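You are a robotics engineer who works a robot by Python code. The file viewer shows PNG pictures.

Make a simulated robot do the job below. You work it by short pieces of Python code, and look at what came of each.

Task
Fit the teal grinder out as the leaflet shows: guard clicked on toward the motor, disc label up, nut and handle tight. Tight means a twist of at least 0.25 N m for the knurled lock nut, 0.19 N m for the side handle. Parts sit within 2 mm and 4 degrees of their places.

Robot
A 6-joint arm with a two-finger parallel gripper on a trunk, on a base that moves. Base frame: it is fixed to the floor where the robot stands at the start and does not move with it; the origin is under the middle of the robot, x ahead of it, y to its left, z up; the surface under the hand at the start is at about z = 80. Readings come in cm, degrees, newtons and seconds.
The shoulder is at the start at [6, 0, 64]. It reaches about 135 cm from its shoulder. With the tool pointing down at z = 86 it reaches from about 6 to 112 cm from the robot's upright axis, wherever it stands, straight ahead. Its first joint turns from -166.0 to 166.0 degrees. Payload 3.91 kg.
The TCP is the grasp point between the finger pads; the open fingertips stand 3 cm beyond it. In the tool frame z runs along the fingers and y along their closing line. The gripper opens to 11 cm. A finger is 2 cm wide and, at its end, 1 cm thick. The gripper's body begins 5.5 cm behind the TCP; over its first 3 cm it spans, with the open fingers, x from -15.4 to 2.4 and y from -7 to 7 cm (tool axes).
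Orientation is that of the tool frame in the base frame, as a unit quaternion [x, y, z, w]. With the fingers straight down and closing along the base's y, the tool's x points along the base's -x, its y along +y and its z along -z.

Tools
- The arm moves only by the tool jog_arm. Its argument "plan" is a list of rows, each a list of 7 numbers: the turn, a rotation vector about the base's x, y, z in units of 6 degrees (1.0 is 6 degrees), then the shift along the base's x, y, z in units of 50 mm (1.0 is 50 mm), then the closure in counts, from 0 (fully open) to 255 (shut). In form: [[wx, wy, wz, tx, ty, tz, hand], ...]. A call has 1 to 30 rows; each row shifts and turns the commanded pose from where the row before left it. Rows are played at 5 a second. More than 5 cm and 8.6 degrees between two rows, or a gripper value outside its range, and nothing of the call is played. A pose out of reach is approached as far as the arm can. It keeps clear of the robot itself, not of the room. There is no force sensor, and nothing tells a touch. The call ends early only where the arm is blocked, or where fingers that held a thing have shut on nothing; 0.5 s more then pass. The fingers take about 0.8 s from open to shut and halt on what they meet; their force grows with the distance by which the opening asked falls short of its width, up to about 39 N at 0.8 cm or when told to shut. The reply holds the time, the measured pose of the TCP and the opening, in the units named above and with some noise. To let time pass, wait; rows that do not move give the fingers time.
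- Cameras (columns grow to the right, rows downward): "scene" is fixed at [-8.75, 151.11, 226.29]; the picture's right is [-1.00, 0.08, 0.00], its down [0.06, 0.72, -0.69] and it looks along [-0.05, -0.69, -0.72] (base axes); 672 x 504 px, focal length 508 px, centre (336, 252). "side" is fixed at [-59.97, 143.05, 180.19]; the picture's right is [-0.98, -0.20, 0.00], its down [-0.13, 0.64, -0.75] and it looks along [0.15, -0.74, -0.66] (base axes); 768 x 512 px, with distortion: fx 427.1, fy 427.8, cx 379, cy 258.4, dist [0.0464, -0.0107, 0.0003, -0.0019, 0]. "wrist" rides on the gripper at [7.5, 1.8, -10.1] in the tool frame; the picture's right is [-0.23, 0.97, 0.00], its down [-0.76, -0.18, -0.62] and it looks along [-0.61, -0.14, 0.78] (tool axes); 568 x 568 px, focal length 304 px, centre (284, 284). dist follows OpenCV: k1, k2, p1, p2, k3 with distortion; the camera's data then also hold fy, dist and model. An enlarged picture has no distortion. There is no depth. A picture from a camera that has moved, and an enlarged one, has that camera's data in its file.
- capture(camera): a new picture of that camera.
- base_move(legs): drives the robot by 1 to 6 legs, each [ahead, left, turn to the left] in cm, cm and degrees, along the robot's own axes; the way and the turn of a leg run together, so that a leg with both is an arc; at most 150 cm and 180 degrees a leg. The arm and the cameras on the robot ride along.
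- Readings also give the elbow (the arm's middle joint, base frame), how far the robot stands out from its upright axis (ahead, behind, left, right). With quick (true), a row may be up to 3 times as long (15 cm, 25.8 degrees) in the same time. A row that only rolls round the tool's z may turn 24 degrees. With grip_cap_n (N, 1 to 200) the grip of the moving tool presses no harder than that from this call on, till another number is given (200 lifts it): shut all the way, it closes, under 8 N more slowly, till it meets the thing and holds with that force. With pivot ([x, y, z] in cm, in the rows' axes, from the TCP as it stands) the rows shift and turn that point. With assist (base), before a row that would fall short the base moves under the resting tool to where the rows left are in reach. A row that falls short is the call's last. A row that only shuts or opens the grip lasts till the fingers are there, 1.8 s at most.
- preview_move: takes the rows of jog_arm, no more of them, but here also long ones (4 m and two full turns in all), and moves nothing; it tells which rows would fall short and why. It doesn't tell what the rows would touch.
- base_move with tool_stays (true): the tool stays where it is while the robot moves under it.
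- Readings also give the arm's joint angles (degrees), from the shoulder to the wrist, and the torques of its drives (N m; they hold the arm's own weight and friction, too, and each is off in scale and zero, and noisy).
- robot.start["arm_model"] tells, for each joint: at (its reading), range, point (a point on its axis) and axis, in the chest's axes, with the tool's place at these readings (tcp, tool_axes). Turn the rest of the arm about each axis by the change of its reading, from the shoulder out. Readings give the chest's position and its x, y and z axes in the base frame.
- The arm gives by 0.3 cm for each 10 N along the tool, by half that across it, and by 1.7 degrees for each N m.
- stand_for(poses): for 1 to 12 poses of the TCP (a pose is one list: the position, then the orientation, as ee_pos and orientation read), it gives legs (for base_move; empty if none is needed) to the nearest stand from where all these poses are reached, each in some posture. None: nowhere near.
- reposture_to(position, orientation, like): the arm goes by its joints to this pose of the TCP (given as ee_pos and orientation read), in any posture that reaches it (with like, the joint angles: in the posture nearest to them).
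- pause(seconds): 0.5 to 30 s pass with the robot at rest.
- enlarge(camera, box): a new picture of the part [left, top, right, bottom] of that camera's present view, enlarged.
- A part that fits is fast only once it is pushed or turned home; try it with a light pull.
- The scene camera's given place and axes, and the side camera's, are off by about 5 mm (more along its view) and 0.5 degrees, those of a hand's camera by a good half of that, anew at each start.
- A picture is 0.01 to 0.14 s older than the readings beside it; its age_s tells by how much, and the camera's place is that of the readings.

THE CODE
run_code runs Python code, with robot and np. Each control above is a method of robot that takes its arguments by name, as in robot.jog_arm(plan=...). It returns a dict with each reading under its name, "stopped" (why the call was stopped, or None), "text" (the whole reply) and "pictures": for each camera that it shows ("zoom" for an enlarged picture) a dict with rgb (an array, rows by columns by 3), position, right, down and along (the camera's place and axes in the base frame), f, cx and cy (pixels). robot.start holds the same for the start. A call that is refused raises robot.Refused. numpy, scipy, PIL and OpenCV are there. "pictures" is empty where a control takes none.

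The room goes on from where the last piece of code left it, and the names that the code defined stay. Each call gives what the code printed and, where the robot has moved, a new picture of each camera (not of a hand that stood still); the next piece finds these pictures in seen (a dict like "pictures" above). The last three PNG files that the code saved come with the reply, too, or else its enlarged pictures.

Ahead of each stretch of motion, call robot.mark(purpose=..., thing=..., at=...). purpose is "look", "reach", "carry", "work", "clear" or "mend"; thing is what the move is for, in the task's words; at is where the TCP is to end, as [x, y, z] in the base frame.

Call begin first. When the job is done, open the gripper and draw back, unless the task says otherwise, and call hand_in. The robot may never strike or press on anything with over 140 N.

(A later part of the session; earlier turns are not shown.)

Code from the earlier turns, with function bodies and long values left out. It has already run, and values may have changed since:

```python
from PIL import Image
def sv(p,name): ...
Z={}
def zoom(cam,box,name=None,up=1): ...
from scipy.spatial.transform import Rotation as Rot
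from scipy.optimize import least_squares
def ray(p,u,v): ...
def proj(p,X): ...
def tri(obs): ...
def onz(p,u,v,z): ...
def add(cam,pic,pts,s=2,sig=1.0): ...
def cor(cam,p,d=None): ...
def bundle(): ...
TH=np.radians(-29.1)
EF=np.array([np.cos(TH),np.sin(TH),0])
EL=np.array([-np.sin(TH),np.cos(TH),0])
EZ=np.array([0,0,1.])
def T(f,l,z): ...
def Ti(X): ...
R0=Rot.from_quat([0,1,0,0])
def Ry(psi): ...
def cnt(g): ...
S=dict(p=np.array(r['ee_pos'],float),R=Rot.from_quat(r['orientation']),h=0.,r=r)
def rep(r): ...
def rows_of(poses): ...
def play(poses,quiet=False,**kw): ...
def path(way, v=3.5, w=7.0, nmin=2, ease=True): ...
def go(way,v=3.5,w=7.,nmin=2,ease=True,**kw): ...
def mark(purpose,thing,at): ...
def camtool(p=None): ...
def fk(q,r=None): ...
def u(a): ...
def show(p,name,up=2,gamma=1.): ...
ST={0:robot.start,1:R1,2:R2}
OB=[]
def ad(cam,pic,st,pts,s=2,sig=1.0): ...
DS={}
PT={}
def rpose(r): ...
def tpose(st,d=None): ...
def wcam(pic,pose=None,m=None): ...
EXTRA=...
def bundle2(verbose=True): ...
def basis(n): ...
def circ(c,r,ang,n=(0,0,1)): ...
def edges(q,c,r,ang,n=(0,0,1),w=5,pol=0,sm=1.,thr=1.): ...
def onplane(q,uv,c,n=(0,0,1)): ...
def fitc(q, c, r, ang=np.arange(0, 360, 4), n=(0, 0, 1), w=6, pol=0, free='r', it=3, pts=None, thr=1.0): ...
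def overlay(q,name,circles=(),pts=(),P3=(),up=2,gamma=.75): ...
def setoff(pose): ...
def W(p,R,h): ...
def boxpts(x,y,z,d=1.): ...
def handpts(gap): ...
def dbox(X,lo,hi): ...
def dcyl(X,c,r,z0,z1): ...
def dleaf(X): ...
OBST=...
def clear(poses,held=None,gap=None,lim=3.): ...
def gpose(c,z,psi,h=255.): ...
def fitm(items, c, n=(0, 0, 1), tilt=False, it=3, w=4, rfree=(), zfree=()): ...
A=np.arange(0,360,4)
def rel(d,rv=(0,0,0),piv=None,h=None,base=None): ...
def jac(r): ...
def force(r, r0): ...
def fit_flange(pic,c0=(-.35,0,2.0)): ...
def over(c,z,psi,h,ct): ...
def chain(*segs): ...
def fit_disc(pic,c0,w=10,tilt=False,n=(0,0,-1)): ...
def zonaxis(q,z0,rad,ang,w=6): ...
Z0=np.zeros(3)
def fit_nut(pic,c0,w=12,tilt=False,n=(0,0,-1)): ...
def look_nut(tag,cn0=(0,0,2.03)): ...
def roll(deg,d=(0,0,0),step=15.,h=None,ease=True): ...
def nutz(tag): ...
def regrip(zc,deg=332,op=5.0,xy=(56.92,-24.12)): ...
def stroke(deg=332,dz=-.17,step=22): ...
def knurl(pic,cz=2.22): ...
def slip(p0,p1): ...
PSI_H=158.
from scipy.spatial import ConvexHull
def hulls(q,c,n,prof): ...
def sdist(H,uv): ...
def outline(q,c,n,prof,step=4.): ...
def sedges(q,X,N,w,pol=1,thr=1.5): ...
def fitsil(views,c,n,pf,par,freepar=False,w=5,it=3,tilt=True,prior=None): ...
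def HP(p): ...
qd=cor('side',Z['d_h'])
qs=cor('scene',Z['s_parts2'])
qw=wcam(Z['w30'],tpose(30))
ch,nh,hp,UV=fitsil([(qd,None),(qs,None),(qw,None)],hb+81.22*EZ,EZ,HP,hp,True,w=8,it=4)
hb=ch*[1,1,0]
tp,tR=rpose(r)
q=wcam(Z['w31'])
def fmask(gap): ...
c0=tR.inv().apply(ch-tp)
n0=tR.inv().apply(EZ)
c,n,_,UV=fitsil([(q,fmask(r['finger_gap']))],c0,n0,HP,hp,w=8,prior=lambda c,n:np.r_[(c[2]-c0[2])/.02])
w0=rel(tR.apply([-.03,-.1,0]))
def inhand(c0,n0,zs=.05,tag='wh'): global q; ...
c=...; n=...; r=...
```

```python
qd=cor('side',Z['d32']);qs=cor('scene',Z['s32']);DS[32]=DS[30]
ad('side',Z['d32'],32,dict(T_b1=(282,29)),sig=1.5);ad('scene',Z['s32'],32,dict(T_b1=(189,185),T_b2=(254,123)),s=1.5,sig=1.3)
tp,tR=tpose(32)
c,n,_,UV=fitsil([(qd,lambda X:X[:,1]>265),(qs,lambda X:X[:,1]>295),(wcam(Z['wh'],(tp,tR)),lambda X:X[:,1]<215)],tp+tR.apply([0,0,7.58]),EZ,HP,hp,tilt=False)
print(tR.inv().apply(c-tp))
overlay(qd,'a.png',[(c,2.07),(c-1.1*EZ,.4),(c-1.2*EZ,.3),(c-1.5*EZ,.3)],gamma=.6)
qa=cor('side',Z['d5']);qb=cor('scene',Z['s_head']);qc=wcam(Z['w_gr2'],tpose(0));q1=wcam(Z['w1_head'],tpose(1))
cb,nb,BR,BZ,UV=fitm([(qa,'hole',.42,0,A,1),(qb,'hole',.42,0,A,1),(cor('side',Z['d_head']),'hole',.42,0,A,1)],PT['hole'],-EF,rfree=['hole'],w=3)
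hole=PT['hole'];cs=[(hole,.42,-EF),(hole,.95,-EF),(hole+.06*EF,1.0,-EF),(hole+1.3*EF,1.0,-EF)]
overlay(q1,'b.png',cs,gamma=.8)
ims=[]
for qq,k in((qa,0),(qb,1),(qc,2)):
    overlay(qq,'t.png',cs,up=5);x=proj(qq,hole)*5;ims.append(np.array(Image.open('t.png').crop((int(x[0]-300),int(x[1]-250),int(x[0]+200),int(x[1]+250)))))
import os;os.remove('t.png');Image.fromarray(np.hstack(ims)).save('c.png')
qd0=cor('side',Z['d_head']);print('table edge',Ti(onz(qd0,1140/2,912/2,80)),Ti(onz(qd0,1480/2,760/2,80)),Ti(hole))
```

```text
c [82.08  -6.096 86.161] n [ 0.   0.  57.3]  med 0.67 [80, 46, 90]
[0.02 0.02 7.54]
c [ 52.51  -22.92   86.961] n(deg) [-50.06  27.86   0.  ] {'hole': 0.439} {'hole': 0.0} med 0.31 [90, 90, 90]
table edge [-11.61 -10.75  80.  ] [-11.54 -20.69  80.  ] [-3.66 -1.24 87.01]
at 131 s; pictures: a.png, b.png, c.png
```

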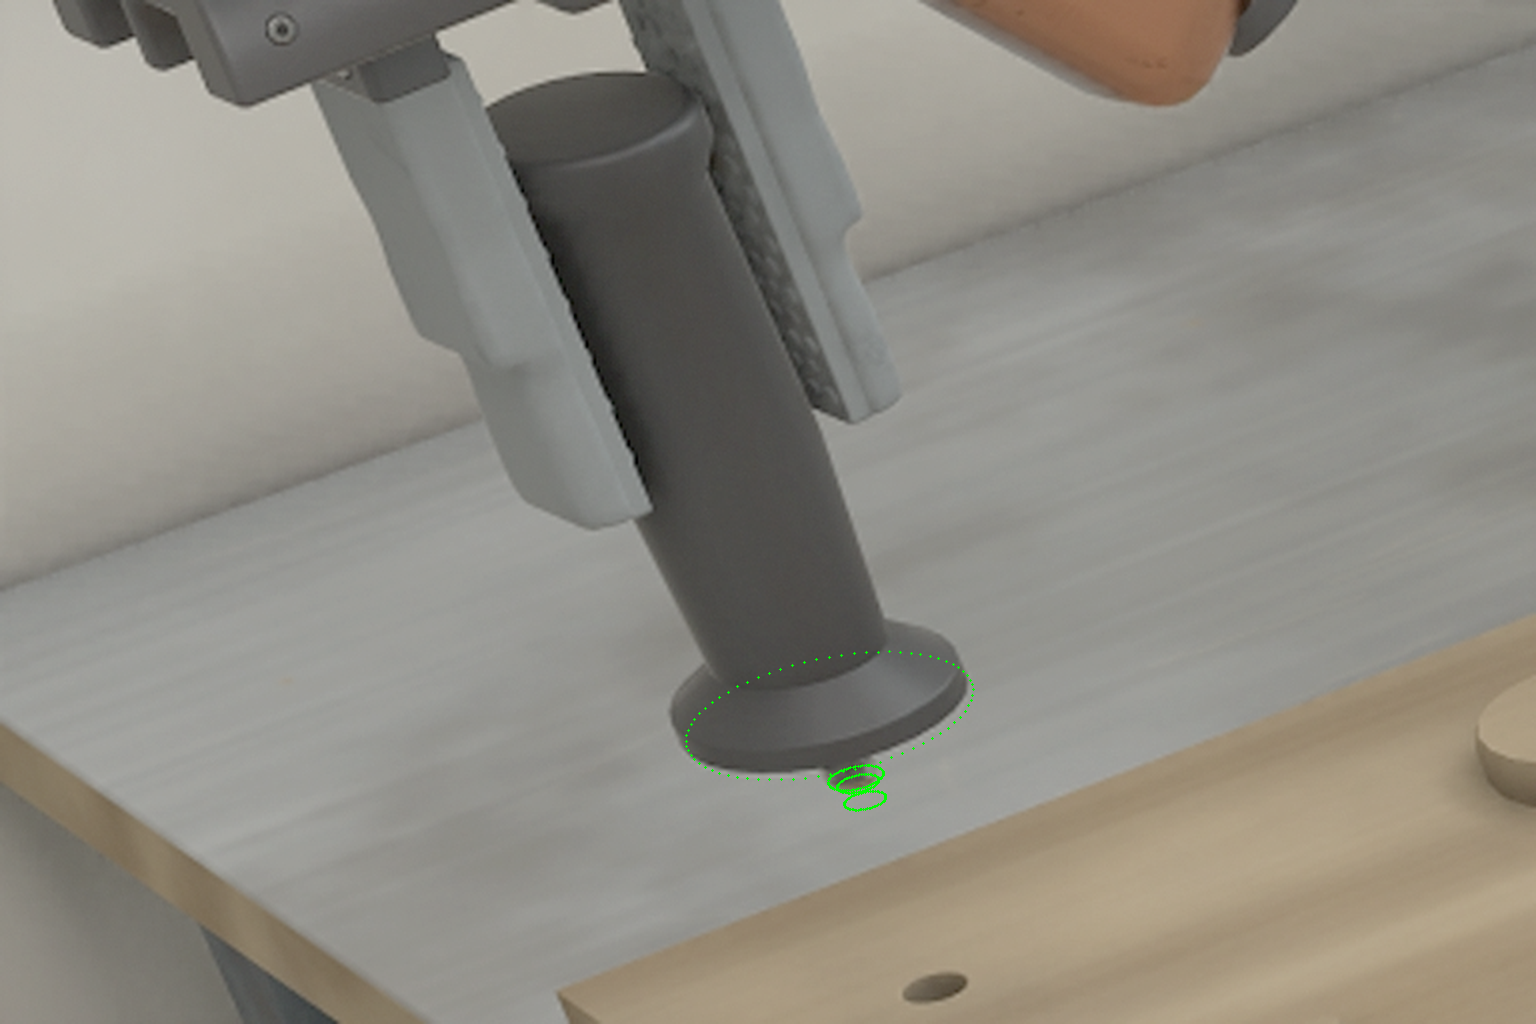

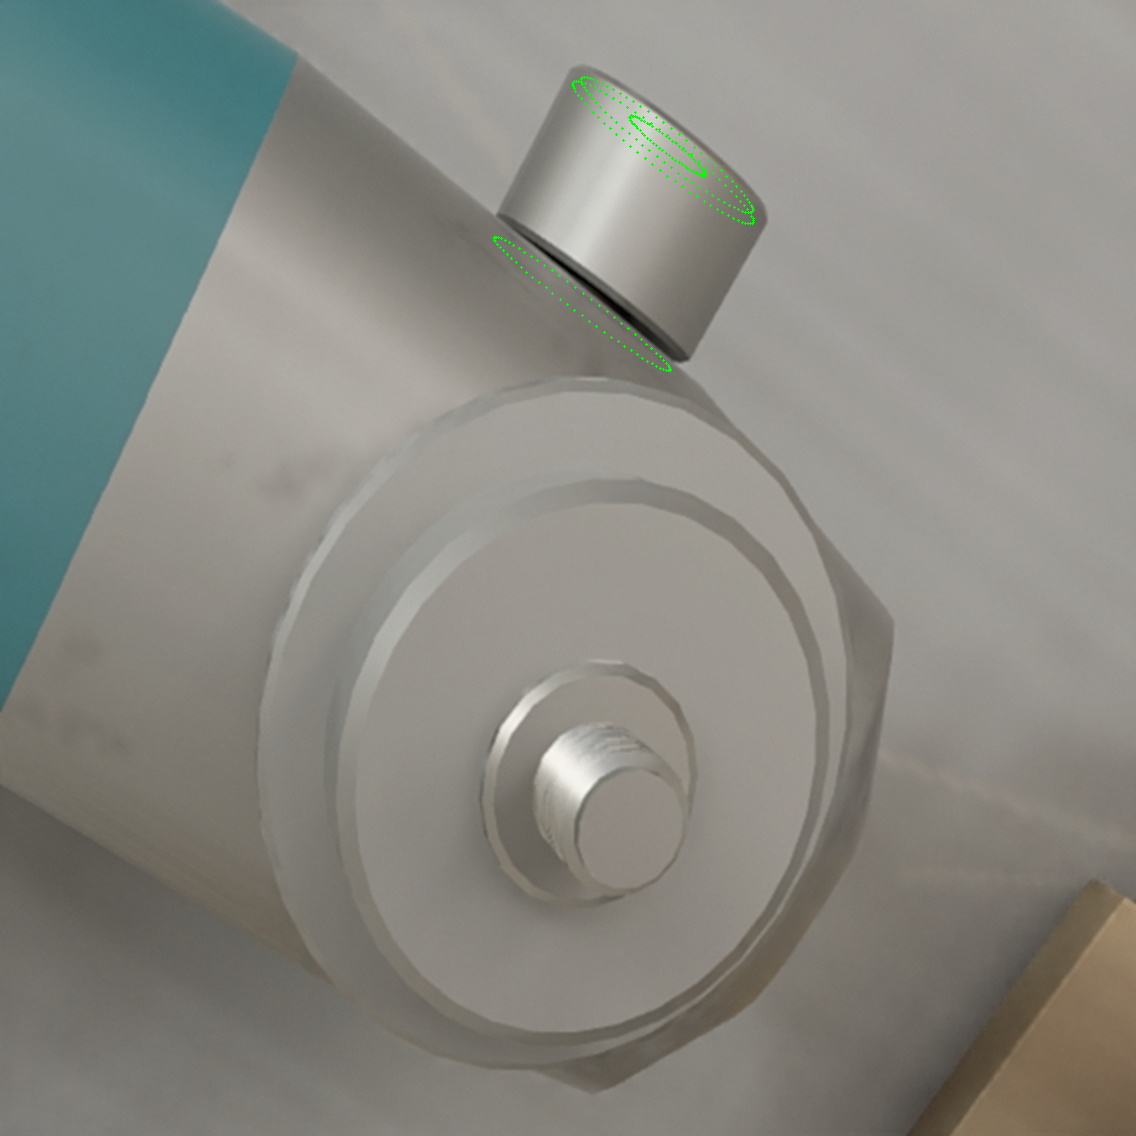

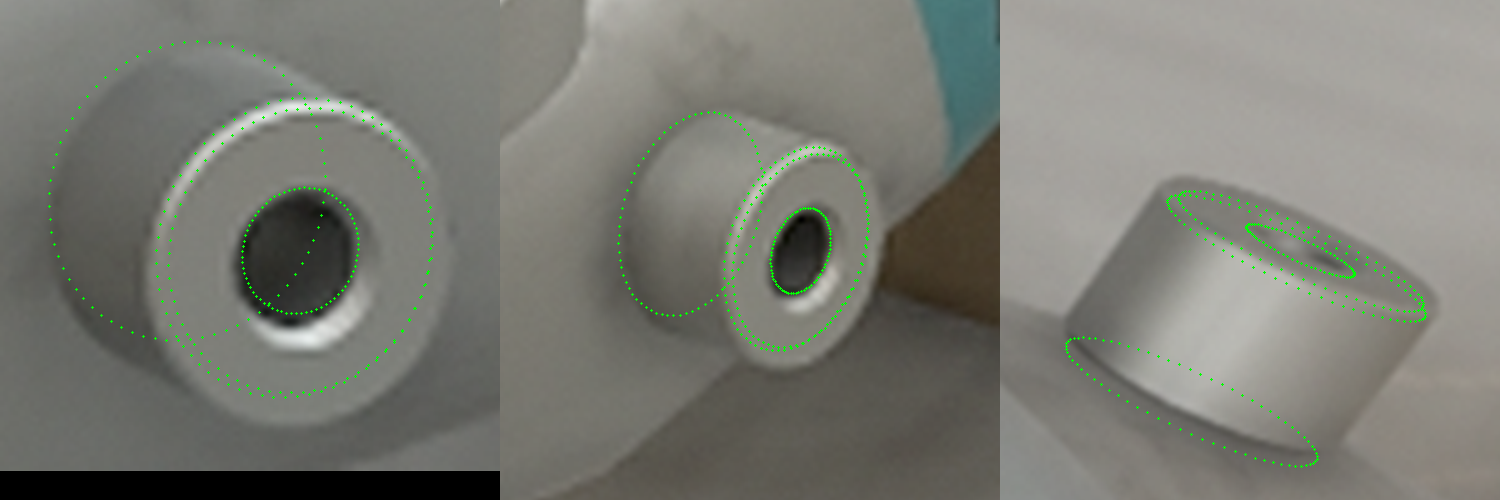

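```python
def BP(p): return [(-1.25,p[0]),(-.08,p[0]),(0,p[0]-.08)]
man=[(q1,np.array([(510,192),(535,140),(560,88),(620,81),(680,121),(735,171),(755,247),(730,291),(703,338)])/2),
     (qc,np.array([(528,477),(548,446),(575,432),(615,443),(655,467),(657,503),(637,530)])/2)]
hole=T(-3.79,-1.22,86.96)
def f(x):
    c=hole+x[:3];n=-EF+x[3]*EL+x[4]*EZ;n/=np.linalg.norm(n)
    return np.concatenate([sdist(hulls(qq,c,n,BP([1.1+x[5]])),uv) for qq,uv in man]+[(proj(qq,c-.14*n)-proj(qq,cb))*2 for qq in(qa,qb)]+[[x[4]*100,x[5]*30]])
s=least_squares(f,np.zeros(6));print(Ti(hole+s.x[:3]),np.degrees(s.x[3:5]),s.x[5],np.abs(s.fun).max())
HOLE=hole+s.x[:3]
OBST['table']=lambda X:dbox(X,[-11.7,-38,70],[42,34,80.]);OBST.pop('handle',None)
def Rh(roll_):
    # tool z along EF; roll 0: housing up
    return Rot.from_matrix(np.stack([-EZ,EL,EF],1))*Rot.from_euler('z',roll_,degrees=True)
shift=-26*EF
rr=dict(S['r']);rr['chest position']=np.array(rr['chest position'])+shift
def ik(p,R,q0,rr):
    idx=[0,1,3,4,5,6]
    def f(x):
        q=np.zeros(7);q[idx]=x;pp,RR=fk(q,rr);return np.r_[pp-p,np.degrees((RR*R.inv()).as_rotvec())]
    q=np.zeros(7);q[idx]=least_squares(f,np.array(q0,float)[idx]).x;return q
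PRE=HOLE-(8.72+3.5)*EF
qt=ik(PRE,Rh(-90),[26,3,0,136,0,-41,-90],rr);print(shift,qt,ik(HOLE-7.5*EF,Rh(-90),qt,rr))
HH=np.vstack([circ([0,0,7.5],2.1,A),[[0,0,8.8]]])
dp_,dR_=S['dp'],S['dR'];S['dp']=np.zeros(3);S['dR']=Rot.identity()
ps=[fk(np.array(S['r']['joint angles'])*(1-t)+qt*t,rr)+(255,) for t in np.linspace(0,1,13)];clear(ps,HH,3.3,lim=6)
for p,R,h in ps: print(Ti(p),Ti(p+R.apply([0,0,8.8])),'g in tool',R.inv().apply(-EZ))
S['dp'],S['dR']=dp_,dR_
print(robot.stand_for(poses=[[float(x) for x in list(PRE)+list(Rh(-90).as_quat())]])['text'])
```

```text
[-3.74 -1.21 86.94] [-0.55  0.12] -0.0012106037664281627 1.2557937765000133
[-22.72  12.64  -0.  ] [ 26.01  -0.8    0.   137.1    4.26 -46.48 -92.81] [ 26.31   3.39   0.   132.3    3.9  -45.85 -92.59]
13 rows; near: {('held', 'table'): (0.0, 4), ('held', 'board'): (0.0, 5), ('fing', 'table'): (1.5, 8), ('fing', 'board'): (3.4, 6), ('cam', 'disc'): (4.6, 6), ('body', 'table'): (3.9, 8), ('cam', 'guard'): (4.9, 6), ('hous', 'table'): (5.1, 8), ('fing', 'motor'): (3.8, 10), ('held', 'motor'): (0.0, 10), ('held', 'head'): (3.2, 10), ('fing', 'head'): (5.7, 10), ('fing', 'guard'): (5.4, 11), ('held', 'guard'): (4.3, 12), ('held', 'disc'): (6.0, 12)}
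[-12.31  27.93  94.13] [-12.27  27.91  85.33] g in tool [-0. -0.  1.]
[-10.53  26.23  91.94] [-9.46 26.71 83.21] g in tool [-0.12  0.06  0.99]
[-8.99 24.36 90.08] [-6.86 25.25 81.58] g in tool [-0.22  0.13  0.97]
[-7.72 22.3  88.55] [-4.55 23.51 80.43] g in tool [-0.31  0.23  0.92]
[-6.77 20.07 87.36] [-2.59 21.51 79.75] g in tool [-0.37  0.34  0.86]
[-6.21 17.67 86.47] [-1.06 19.23 79.5 ] g in tool [-0.4   0.46  0.79]
[-6.06 15.13 85.88] [-0.02 16.7  79.67] g in tool [-0.41  0.58  0.71]
[-6.38 12.45 85.56] [ 0.46 13.94 80.22] g in tool [-0.39  0.69  0.61]
[-7.19  9.7  85.48] [ 0.32 11.01 81.1 ] g in tool [-0.35  0.79  0.5 ]
[-8.54  6.9  85.62] [-0.48  7.96 82.26] g in tool [-0.28  0.88  0.38]
[-10.45   4.11  85.93] [-1.98  4.86 83.66] g in tool [-0.2   0.95  0.26]
[-12.92   1.38  86.39] [-4.2   1.77 85.24] g in tool [-0.1   0.99  0.13]
[-15.96  -1.21  86.94] [-7.16 -1.21 86.94] g in tool [0. 1. 0.]
legs: [[-15.0, 7.5, 0.0]]
at 131 s; pictures: scene, wrist, side
```

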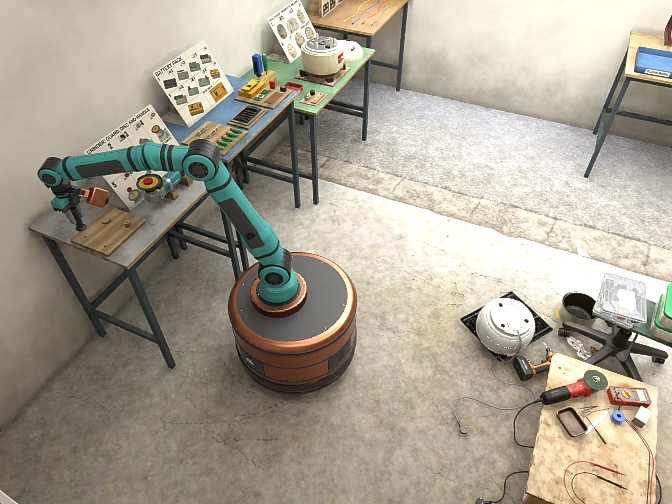

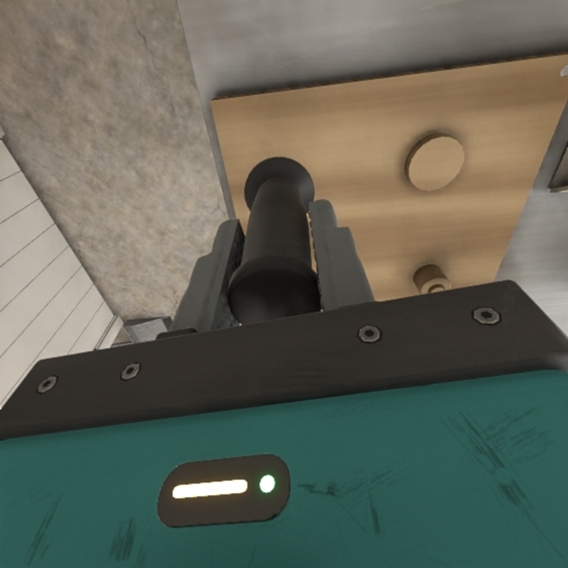

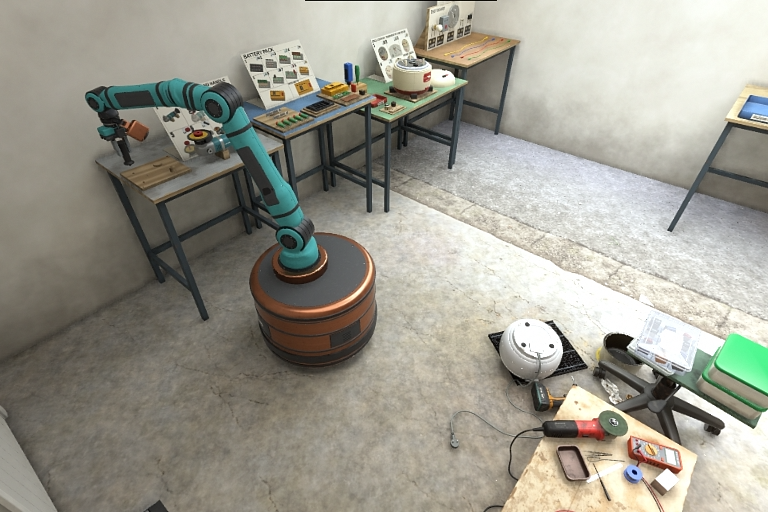

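```python
shift=-26*EF+2.6*EL
rb=S['r']
r=robot.base_move(legs=[[float(shift[0]),float(shift[1]),0.]]);print(r['text'])
dh=r['robot x, y, heading'][2]-rb['robot x, y, heading'][2]
S['p']=S['p']+np.array(r['ee_pos'])-rb['ee_pos'];S['R']=Rot.from_euler('z',dh,degrees=True)*S['R'];rep(r)
def swing(N=26):
    r=S['r'];sh=np.array(r['chest position'])+[-.13,.09,0];p0=np.array(r['ee_pos']);p1=HOLE-(8.72+3.0)*EF
    t=np.linspace(0,1,N+1)[1:];s=t*t*(3-2*t);s=.55*s+.45*t;out=[];qq=np.array(r['joint angles'],float);Q=[]
    az1=np.degrees(TH);r70=qq[6]
    for x in s:
        p=p0+(p1-p0)*x-EF*4.5*np.sin(np.pi*x)+EZ*1.5*np.sin(np.pi*x)
        az=np.degrees(np.arctan2(*(p-sh)[[1,0]]));az+=(az1-np.degrees(np.arctan2(*(p1-sh)[[1,0]])))*max(0,(x-.8)/.2)
        r7=r70+(-90-r70)*(1-(1-min(1,x/.6))**1.6);tl=90*x**1.3
        R=Rot.from_euler('z',az,degrees=True)*Rot.from_euler('y',-tl,degrees=True)*R0*Rot.from_euler('z',r7,degrees=True)
        k=max(0,1-x/.3);Rc=Rot.from_rotvec((S['R']*Rot.from_quat(r['orientation']).inv()).as_rotvec()*k)*R
        out.append((p-(p0-S['p']),Rc,255.));qq[4]=0;qq[6]=r7;qq=ik(p,R,qq,r);Q.append(qq.copy())
    return out,np.array(Q)
ps,Q=swing(19);print(Q);rw=np.array(rows_of(ps));print(np.linalg.norm(rw[:,:3],axis=1)*6,np.linalg.norm(rw[:,3:6],axis=1)*5)
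S['dp']=np.array(r['ee_pos'])-S['p'];S['dR']=Rot.identity();clear(ps,HH,3.3,lim=6)
print(robot.preview_move(plan=rows_of(ps))['text'])
```

```text
t: 132.6
ee_pos: [60.72, 9.0, 93.74]
orientation: [0.982, -0.189, 0.0, 0.001]
finger_gap: 3.22
joint angles: [4.5, 16.3, 0.0, 83.6, -0.1, 79.8, -162.5]
joint torques: [-1.38, -31.77, 2.07, -21.14, 0.08, -0.14, -0.2]
elbow: [5.54, 13.27, 119.62]
robot x, y, heading: [-21.44, 14.93, -0.1]
stands out: [90.9, 30.5, 30.5, 30.5]
chest position: [-15.19, 14.86, 64.0]
chest axes: [[1.0, 0.0012, -0.0043], [-0.0012, 1.0, 0.0003], [0.0043, -0.0003, 1.0]]
t 132.6 stop None pos [60.72, 9.0, 93.74] err [-0.28  0.09  0.16] roterr [0.31 0.44 0.42] gap 3.22
   q [4.5, 16.3, 0.0, 83.6, -0.1, 79.8, -162.5] tau [-1.38, -31.77, 2.07, -21.14, 0.08, -0.14, -0.2]
[[   5.05   15.61    0.     85.04    0.09   78.35 -157.2 ]
 [   5.66   14.      0.     87.33    0.09   75.99 -150.53]
 [   6.43   11.98    0.     90.18    0.09   72.73 -142.87]
 [   7.35    9.63    0.     93.49    0.1    68.61 -134.6 ]
 [   8.42    7.03    0.     97.15    0.11   63.67 -126.08]
 [   9.66    4.3     0.    101.05    0.13   57.96 -117.68]
 [  11.05    1.55    0.    105.11    0.15   51.53 -109.76]
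 [  12.6    -1.07    0.    109.22    0.17   44.4  -102.65]
 [  14.28   -3.44    0.    113.29    0.21   36.64  -96.73]
 [  16.06   -5.41    0.    117.24    0.28   28.29  -92.39]
 [  17.9    -6.87    0.    120.99    0.41   19.44  -90.36]
 [  19.75   -7.72    0.    124.45    0.77   10.19  -90.71]
 [  21.56   -7.92    0.    127.54   10.34    0.72 -100.28]
 [  23.28   -7.49    0.    130.21   -0.8    -8.78  -89.13]
 [  24.88   -6.49    0.    132.4    -0.45  -18.02  -89.49]
 [  26.32   -5.08    0.    134.11   -0.36  -26.71  -89.59]
 [  27.56   -3.46    0.    135.36   -0.31  -34.53  -89.64]
 [  28.58   -1.83    0.    136.2    -0.29  -41.18  -89.66]
 [  29.37   -0.42    0.    136.71   -0.28  -46.38  -89.68]]
[ 6.02  7.43  8.69  9.63 10.24 10.52 10.54 10.25  9.61  8.7   7.54  6.9   6.83  6.62  6.26  5.75  5.1   4.3   3.36] [1.02 1.32 1.58 1.79 1.95 2.07 2.15 2.19 2.2  2.2  2.19 2.16 2.11 2.03 1.91 1.74 1.54 1.29 1.  ]
19 rows; near: {('held', 'table'): (4.3, 13), ('held', 'motor'): (3.7, 18), ('fing', 'table'): (4.4, 18), ('held', 'guard'): (3.9, 18), ('held', 'head'): (4.8, 18), ('held', 'disc'): (5.6, 18)}
every row is in reach
at 133 s; pictures: scene, wrist, side
```

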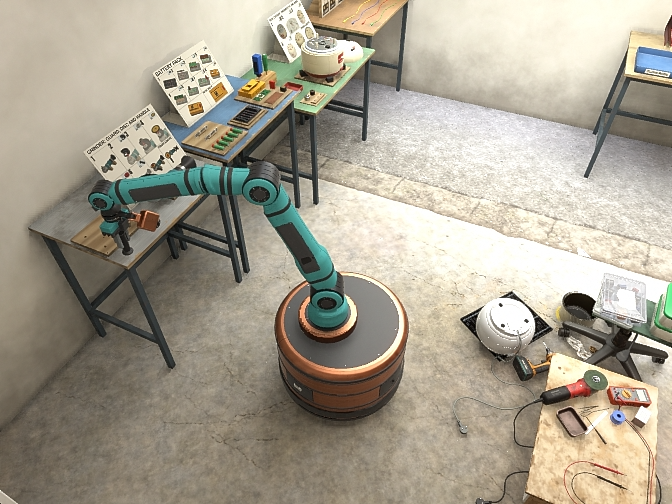

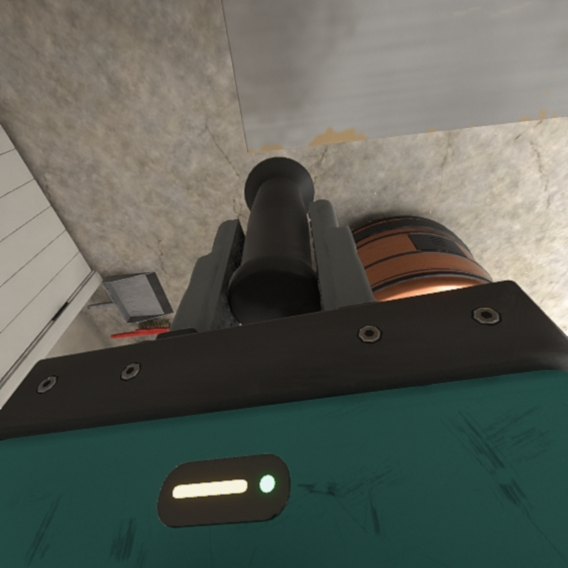

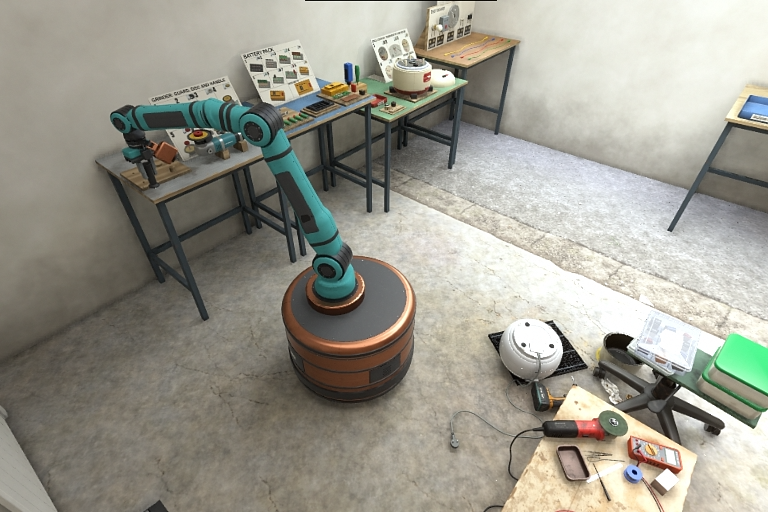

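```python
S['R']=Rot.from_euler('z',.13,degrees=True)*S['R']
ps,Q=swing(24);rw=np.array(rows_of(ps));print(np.linalg.norm(rw[:,:3],axis=1).max()*6,Q[13:19,4:])
pv=robot.preview_move(plan=rows_of(ps))['text'];print(pv)
if 'every row' in pv:
    r=play(ps);ST[33]=r;print(r['text'])
    Z['w33']=zoom('wrist',[100,0,460,360]);show(Z['w33'],'a.png',2,.7)
    Z['d33']=zoom('side',[185,118,281,182]);show(Z['d33'],'b.png',2,.7)
    Z['s33']=zoom('scene',[130,160,230,235]);show(Z['s33'],'c.png',2,.7)
```

```text
8.368981398677523 [[  0.43  18.68 -90.38]
 [  0.69  11.36 -90.64]
 [  1.96   3.89 -91.9 ]
 [ -2.01  -3.65 -87.93]
 [ -0.63 -11.13 -89.3 ]
 [ -0.44 -18.4  -89.49]]
would fall short: row 17 (row 17: the arm can't take that pose from this posture; short by 0.9 cm and 3.0 degrees; another posture of the arm reaches the last pose; with assist the robot looks for a place from which the rows are in reach)
at 133 s; pictures: scene, wrist, side
```

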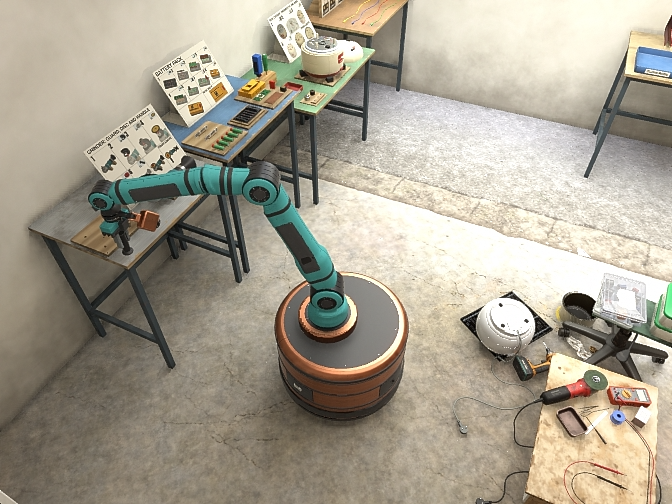

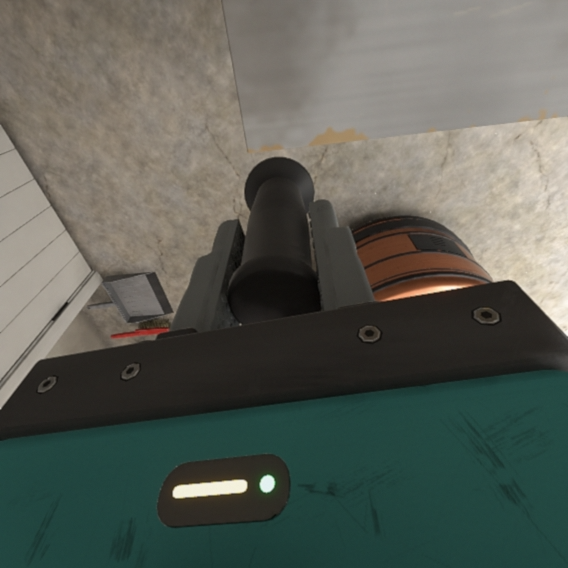

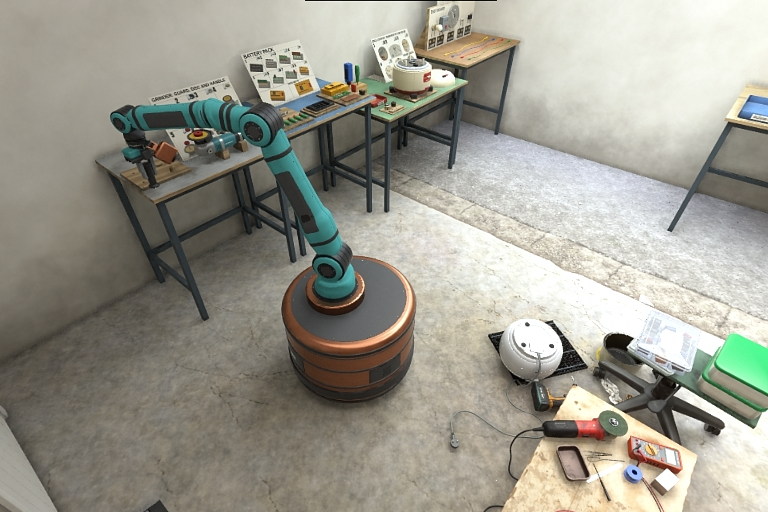

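```python
def vary(ps,da):
    N=len(ps);return [(p,Rot.from_euler('z',da*min(1,(i+1)/(N*.5),(N-1-i)/(N*.2)),degrees=True)*R,h) for i,(p,R,h) in enumerate(ps)]
SW={}
for N in (24,25,26):
    SW[N],Q=swing(N);res=[]
    for da in np.arange(-1.2,1.21,.2):
        t=robot.preview_move(plan=rows_of(vary(SW[N],da)))['text'];res.append('ok' if 'every row' in t else '--')
    print(N,Q[np.argsort(np.abs(Q[:,5]))[:2],5],' '.join(res))
```

```text
24 [-3.65  3.89] -- ok ok ok ok ok -- -- -- -- -- -- --
25 [ 1.48 -5.76] -- ok ok ok ok ok ok -- -- -- -- -- --
26 [-0.76  6.2 ] -- ok ok ok ok ok -- -- -- -- -- -- --
at 133 s; pictures: scene, wrist, side
```

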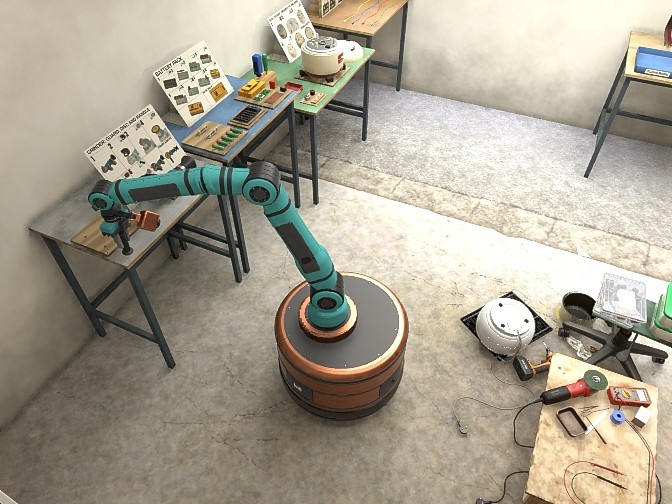

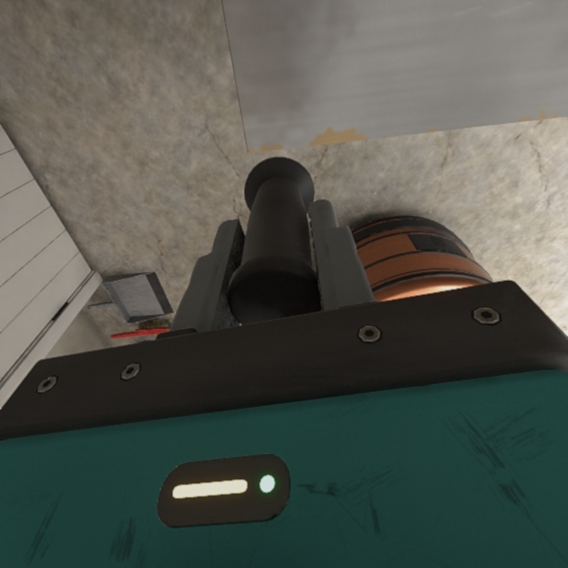

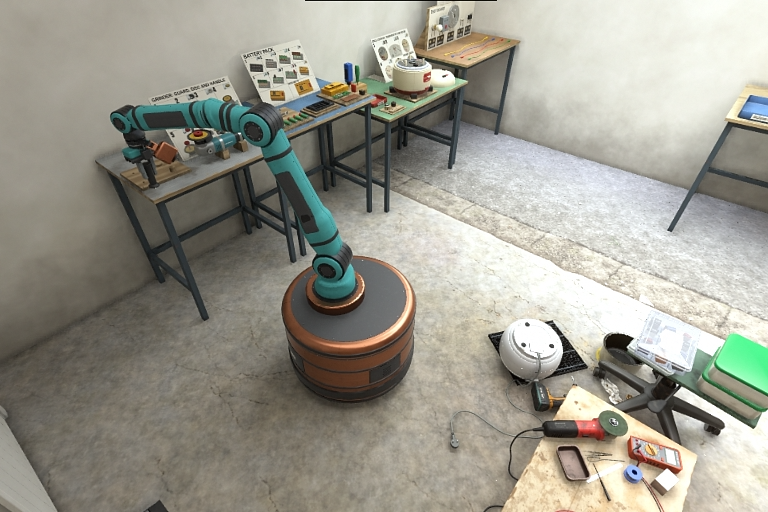

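```python
ps=vary(SW[25],-.55)
r=play(ps);ST[33]=r;print(r['text'])
Z['w33']=zoom('wrist',[100,0,460,360]);show(Z['w33'],'a.png',2,.7)
Z['d33']=zoom('side',[185,118,281,182]);show(Z['d33'],'b.png',2,.7)
Z['s33']=zoom('scene',[130,160,230,235]);show(Z['s33'],'c.png',2,.7)
```

```text
t 138.1 stop None pos [41.99, -17.17, 87.25] err [-0.47  0.11  0.46] roterr [0.1  0.15 0.57] gap 3.22
   q [29.5, -1.0, 0.0, 136.7, -1.4, -45.7, -89.0] tau [-0.93, -16.38, 2.08, -18.21, 0.39, -2.08, 0.01]
t: 138.1
ee_pos: [41.99, -17.17, 87.25]
orientation: [-0.362, 0.609, -0.607, 0.361]
finger_gap: 3.22
joint angles: [29.5, -1.0, 0.0, 136.7, -1.4, -45.7, -89.0]
joint torques: [-0.93, -16.38, 2.08, -18.21, 0.39, -2.08, 0.01]
elbow: [-11.93, 13.24, 123.15]
joints allow a turn about the tool's z of: [260.0, -80.0]
robot x, y, heading: [-21.43, 14.93, -0.1]
stands out: [66.6, 30.5, 30.5, 35.5]
chest position: [-15.4, 14.77, 64.0]
chest axes: [[1.0, 0.0011, -0.0025], [-0.0011, 1.0, 0.0009], [0.0025, -0.0009, 1.0]]
at 138 s; pictures: scene, wrist, side, a.png, b.png, c.png
```

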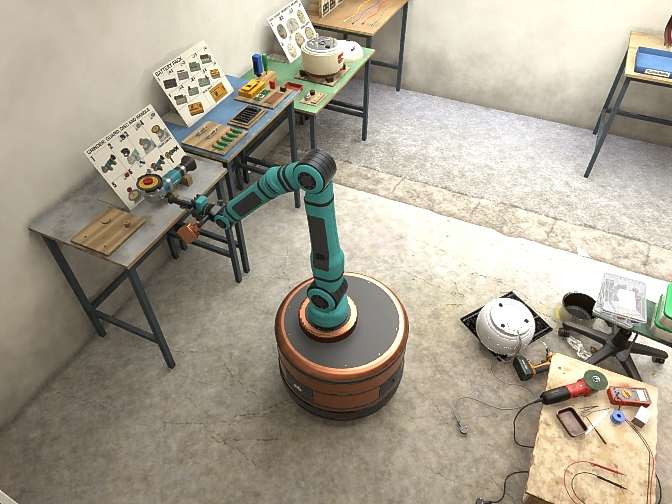

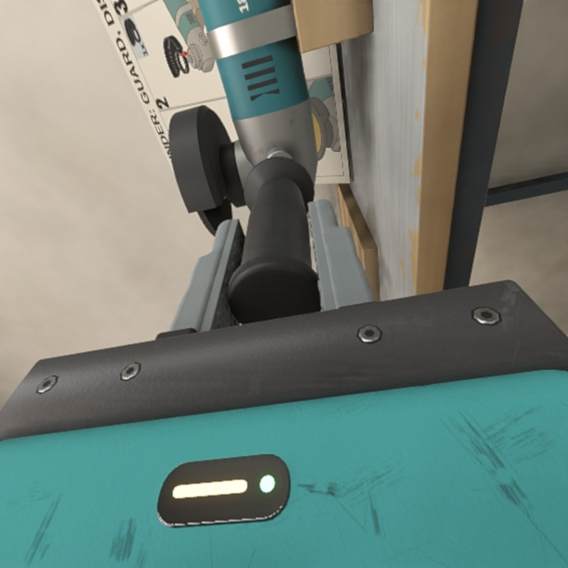

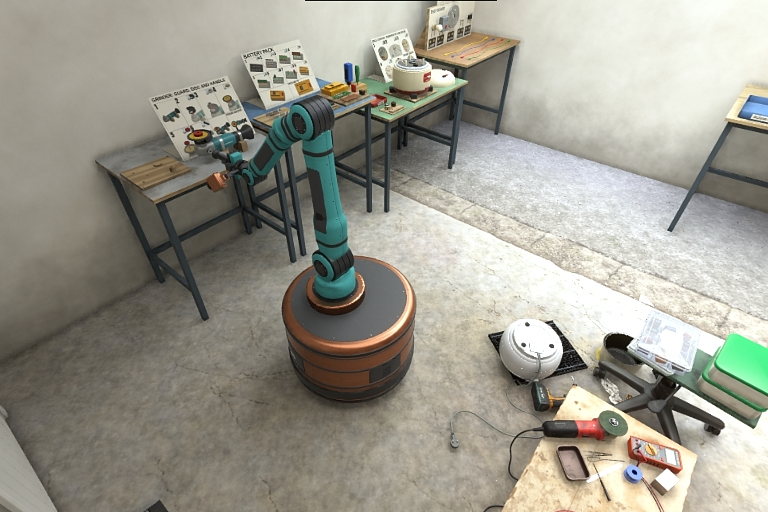

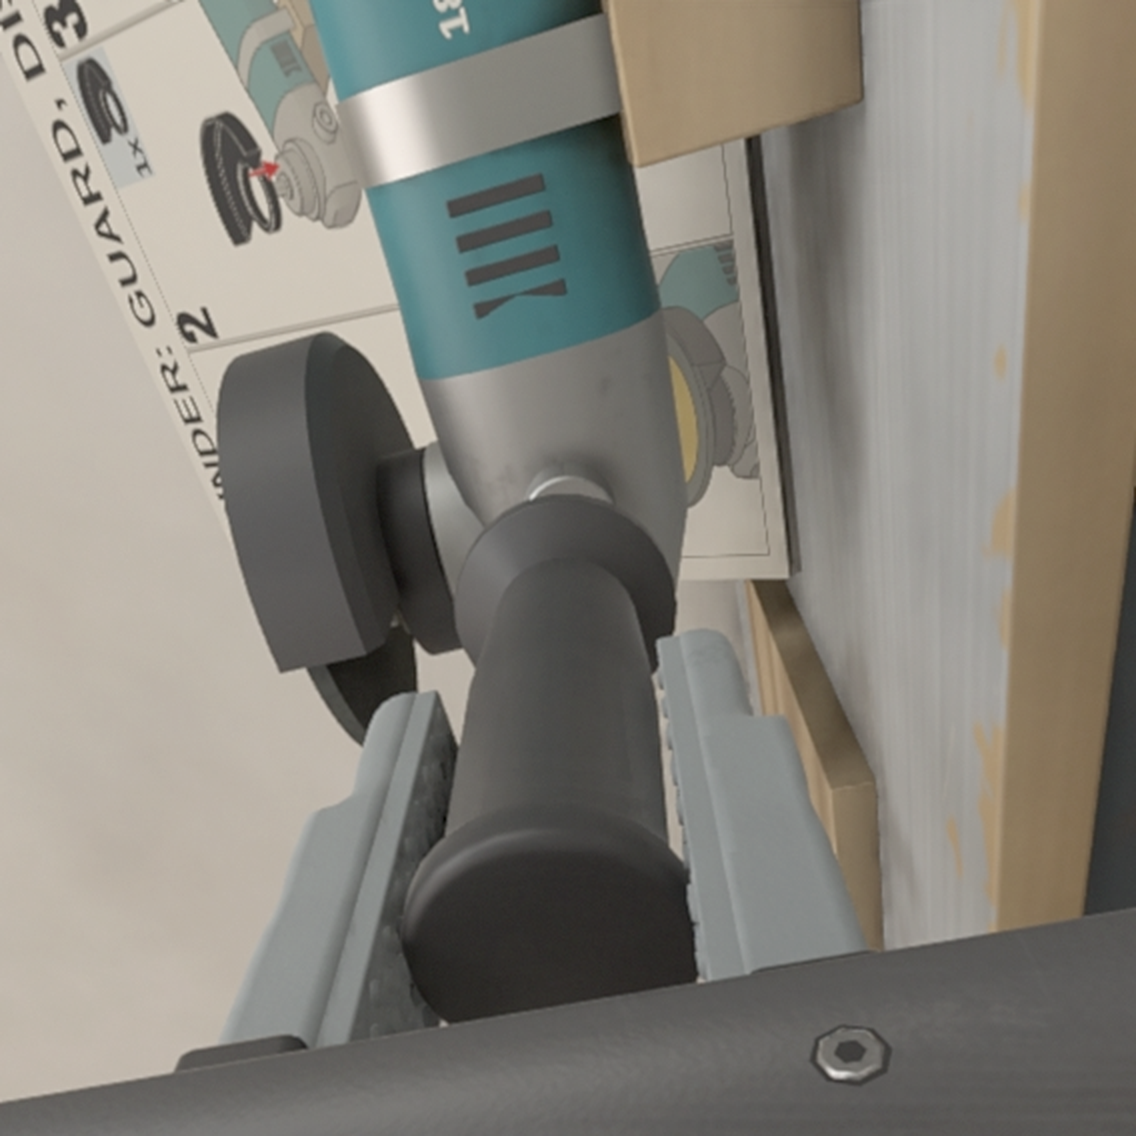

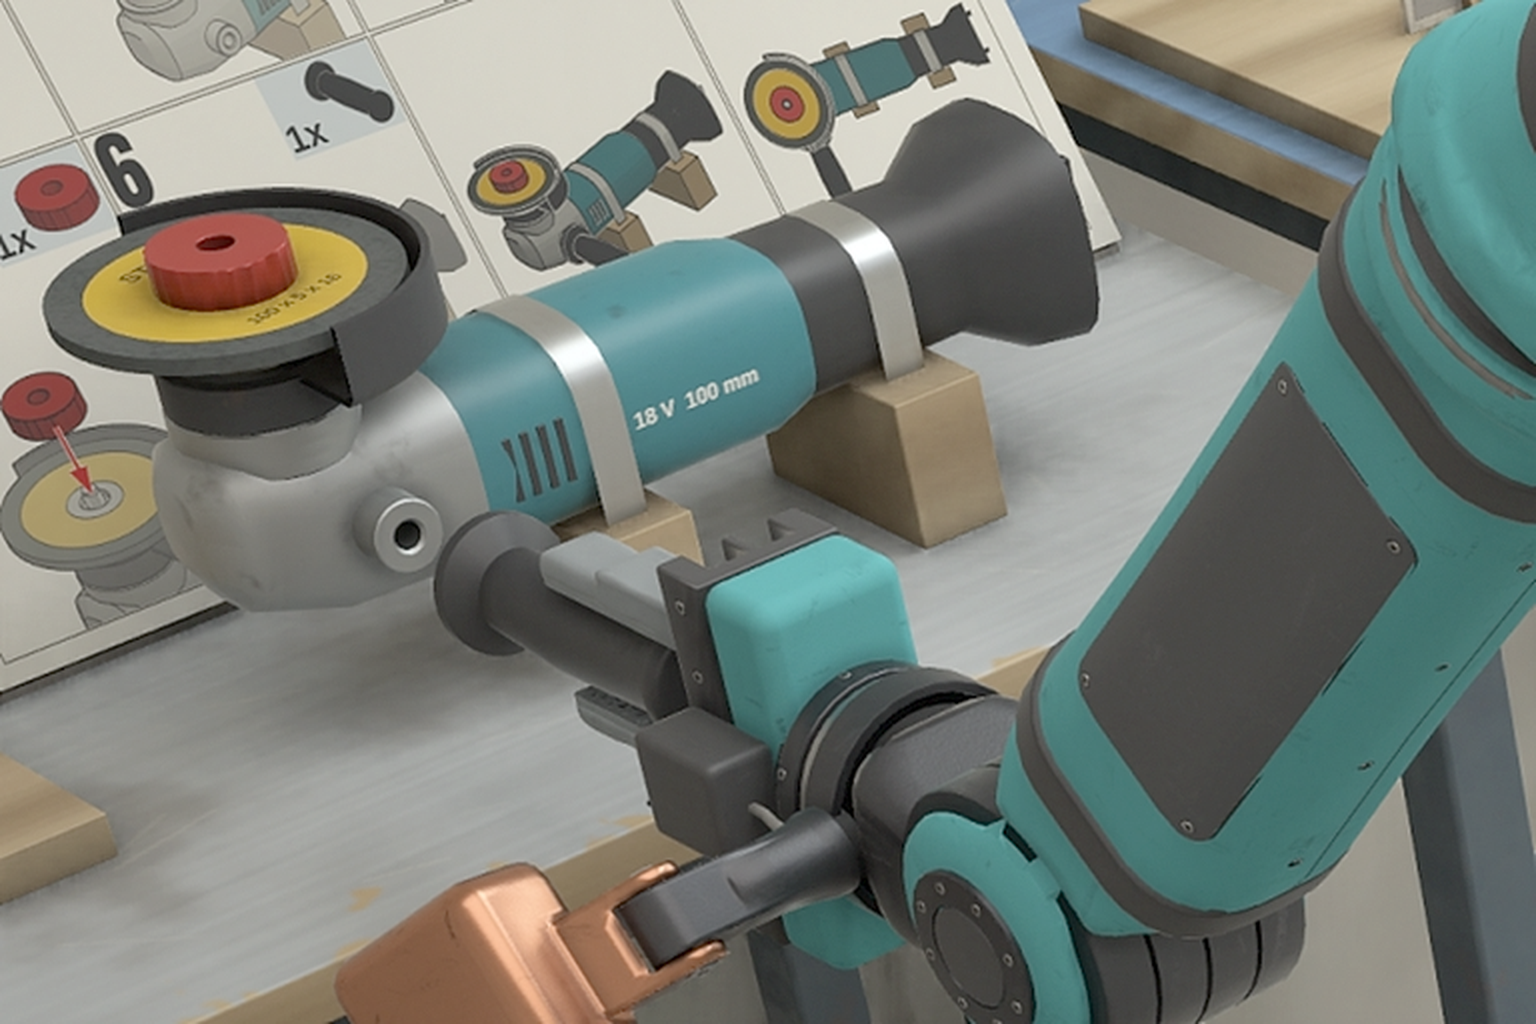

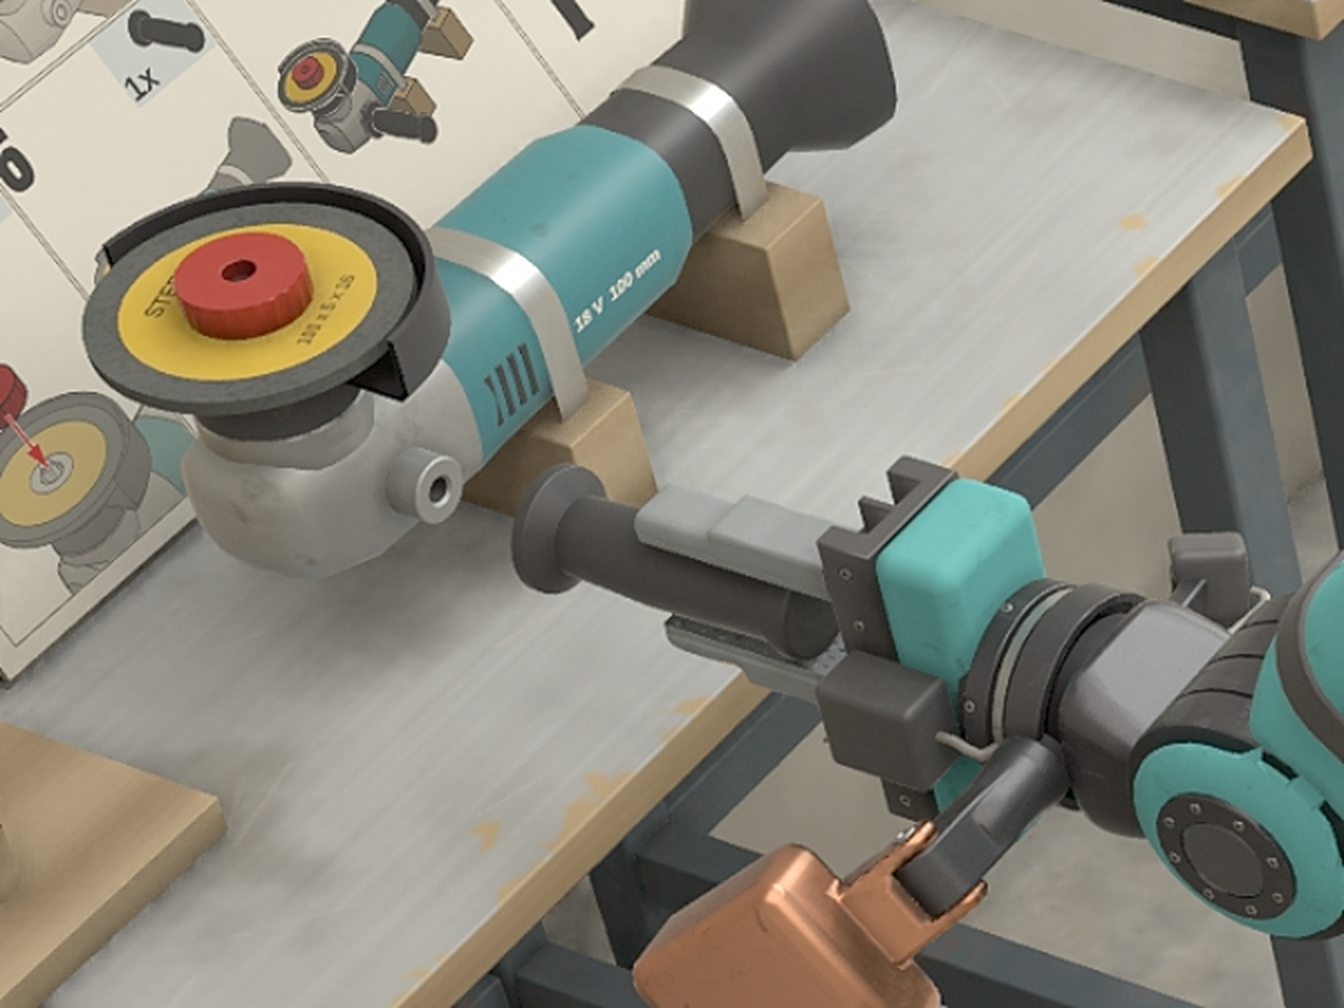

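```python
ad('wrist',Z['w33'],33,dict(f3=(636,166),f1=(862,99),j5=(767,554),j56=(732,236),bRt=(831,788),bRb=(876,783),lBL=(788,577),v4t=(449,209),v4b=(543.5,182)),sig=.7)
ad('side',Z['d_head'],0,dict(v4t=(710.5,532.5),v4b=(730.5,610)));ad('scene',Z['s_head'],0,dict(v4t=(697,641),v4b=(715,704)))
ad('side',Z['d33'],33,dict(T_b1=(680,607),T_b2=(697,677)));ad('scene',Z['s33'],33,dict(T_b1=(845,574),T_b2=(859,625),T_b4=(905,800)))
OB[:]=[o for o in OB if not(o[2]=='hole' and o[0]=='wrist')]
bundle2()
Z['d33z']=zoom('side',[198,139,234,163]);Z['s33z']=zoom('scene',[150,184,194,217]);Z['w33z']=zoom('wrist',[235,130,325,220])
def fit_boss():
    qa=cor('side',Z['d33z']);qb=cor('scene',Z['s33z']);qc=wcam(Z['w_gr2'],tpose(0));q1=wcam(Z['w1_head'],tpose(1))
    ca=fitc(qa,PT['hole'],.43,A,-EF,w=5,pol=1)[0];cb=fitc(qb,PT['hole'],.43,A,-EF,w=5,pol=1)[0]
    mm=[(q1,man[0][1]),(qc,man[1][1])]
    def f(x):
        c=HOLE+x[:3];n=-EF
        return np.concatenate([sdist(hulls(qq,c,n,BP([1.1])),uv) for qq,uv in mm]+[(proj(qq,c-(.13+x[3])*n)-proj(qq,cc)) for qq,cc in((qa,ca),(qb,cb))]+[[x[3]/.03]])
    s=least_squares(f,np.zeros(4));print('hole',Ti(HOLE+s.x[:3]),s.x[3],s.fun[-5:]);return HOLE+s.x[:3]
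HOLE=fit_boss()
tp,tR=tpose(33);print('tcp',Ti(tp),'axis (l,z) deg',np.degrees([tR.apply([0,0,1])@EL,tR.apply([0,0,1])[2]]))
qa=cor('side',Z['d33z']);qb=cor('scene',Z['s33z']);qw=wcam(Z['w33z'],tpose(33))
fc=tp+tR.apply([.02,.04,7.4]);ax=tR.apply([0,0,-1])
cs=[(HOLE,.56,-EF),(HOLE+.08*EF,1.1,-EF),(fc,2.07,ax),(fc+.4*ax,2.07,ax)]
overlay(qa,'a.png',cs,up=1.5,gamma=.7);overlay(qb,'b.png',cs,up=1.5,gamma=.7);overlay(qw,'c.png',cs,up=1.5,gamma=.7)
```

```text
rms 0.6688543844494247 [('scene', 'sp', 0, 2.8), ('side', 'sp', 4, 1.7), ('side', 'bNt', 0, 1.7), ('scene', 'f3', 0, 1.7), ('wrist', 'lBL', 1, 1.5), ('wrist', 'f3', 4, 1.5)]
{'scene': array([ 0.2 ,  0.06,  0.94,  0.44, -0.21, -0.09]), 'side': array([-0.01, -0.16,  0.2 ,  0.4 ,  0.16, -0.03]), 'mount': array([-0.57,  0.14, -0.24, -0.  , -0.19,  0.2 ]), 'fin': array([0.96, 0.09, 2.99])}
{0: array([ 0.01,  0.06,  0.01,  0.05, -0.08, -0.06]), 1: array([-0.02,  0.01, -0.01,  0.  ,  0.13, -0.04]), 2: array([-0.02, -0.05, -0.07, -0.03, -0.04, -0.12]), 4: array([ 0.08, -0.  ,  0.05, -0.1 ,  0.1 ,  0.1 ]), 8: array([-0.05,  0.04, -0.03,  0.01, -0.04,  0.05]), 10: array([-0.01, -0.06,  0.06, -0.03,  0.06, -0.04]), 12: array([-0.01, -0.09,  0.06,  0.01,  0.09, -0.04]), 15: array([ 0.02,  0.03,  0.  ,  0.01,  0.05, -0.03]), 16: array([ 0.02,  0.01,  0.01,  0.02,  0.07, -0.03]), 17: array([ 0.02,  0.01,  0.01,  0.02,  0.07, -0.03]), 30: array([-0.  ,  0.01, -0.03, -0.02, -0.05,  0.02]), 18: array([-0.02, -0.05,  0.11,  0.  ,  0.04, -0.02]), 32: array([ 0.04,  0.  ,  0.03,  0.  ,  0.01, -0.01]), 33: array([-0.01,  0.05, -0.12,  0.05,  0.06,  0.04])}
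sd mount [0.02 0.02 0.05 0.05 0.08 0.06]
hole [-3.73 -1.21 86.98] -0.0236585707776686 [-0.21  0.08 -0.59 -0.62 -0.79]
tcp [-15.66  -1.26  87.13] axis (l,z) deg [ 0.61 -0.26]
at 138 s; pictures: a.png, b.png, c.png
```

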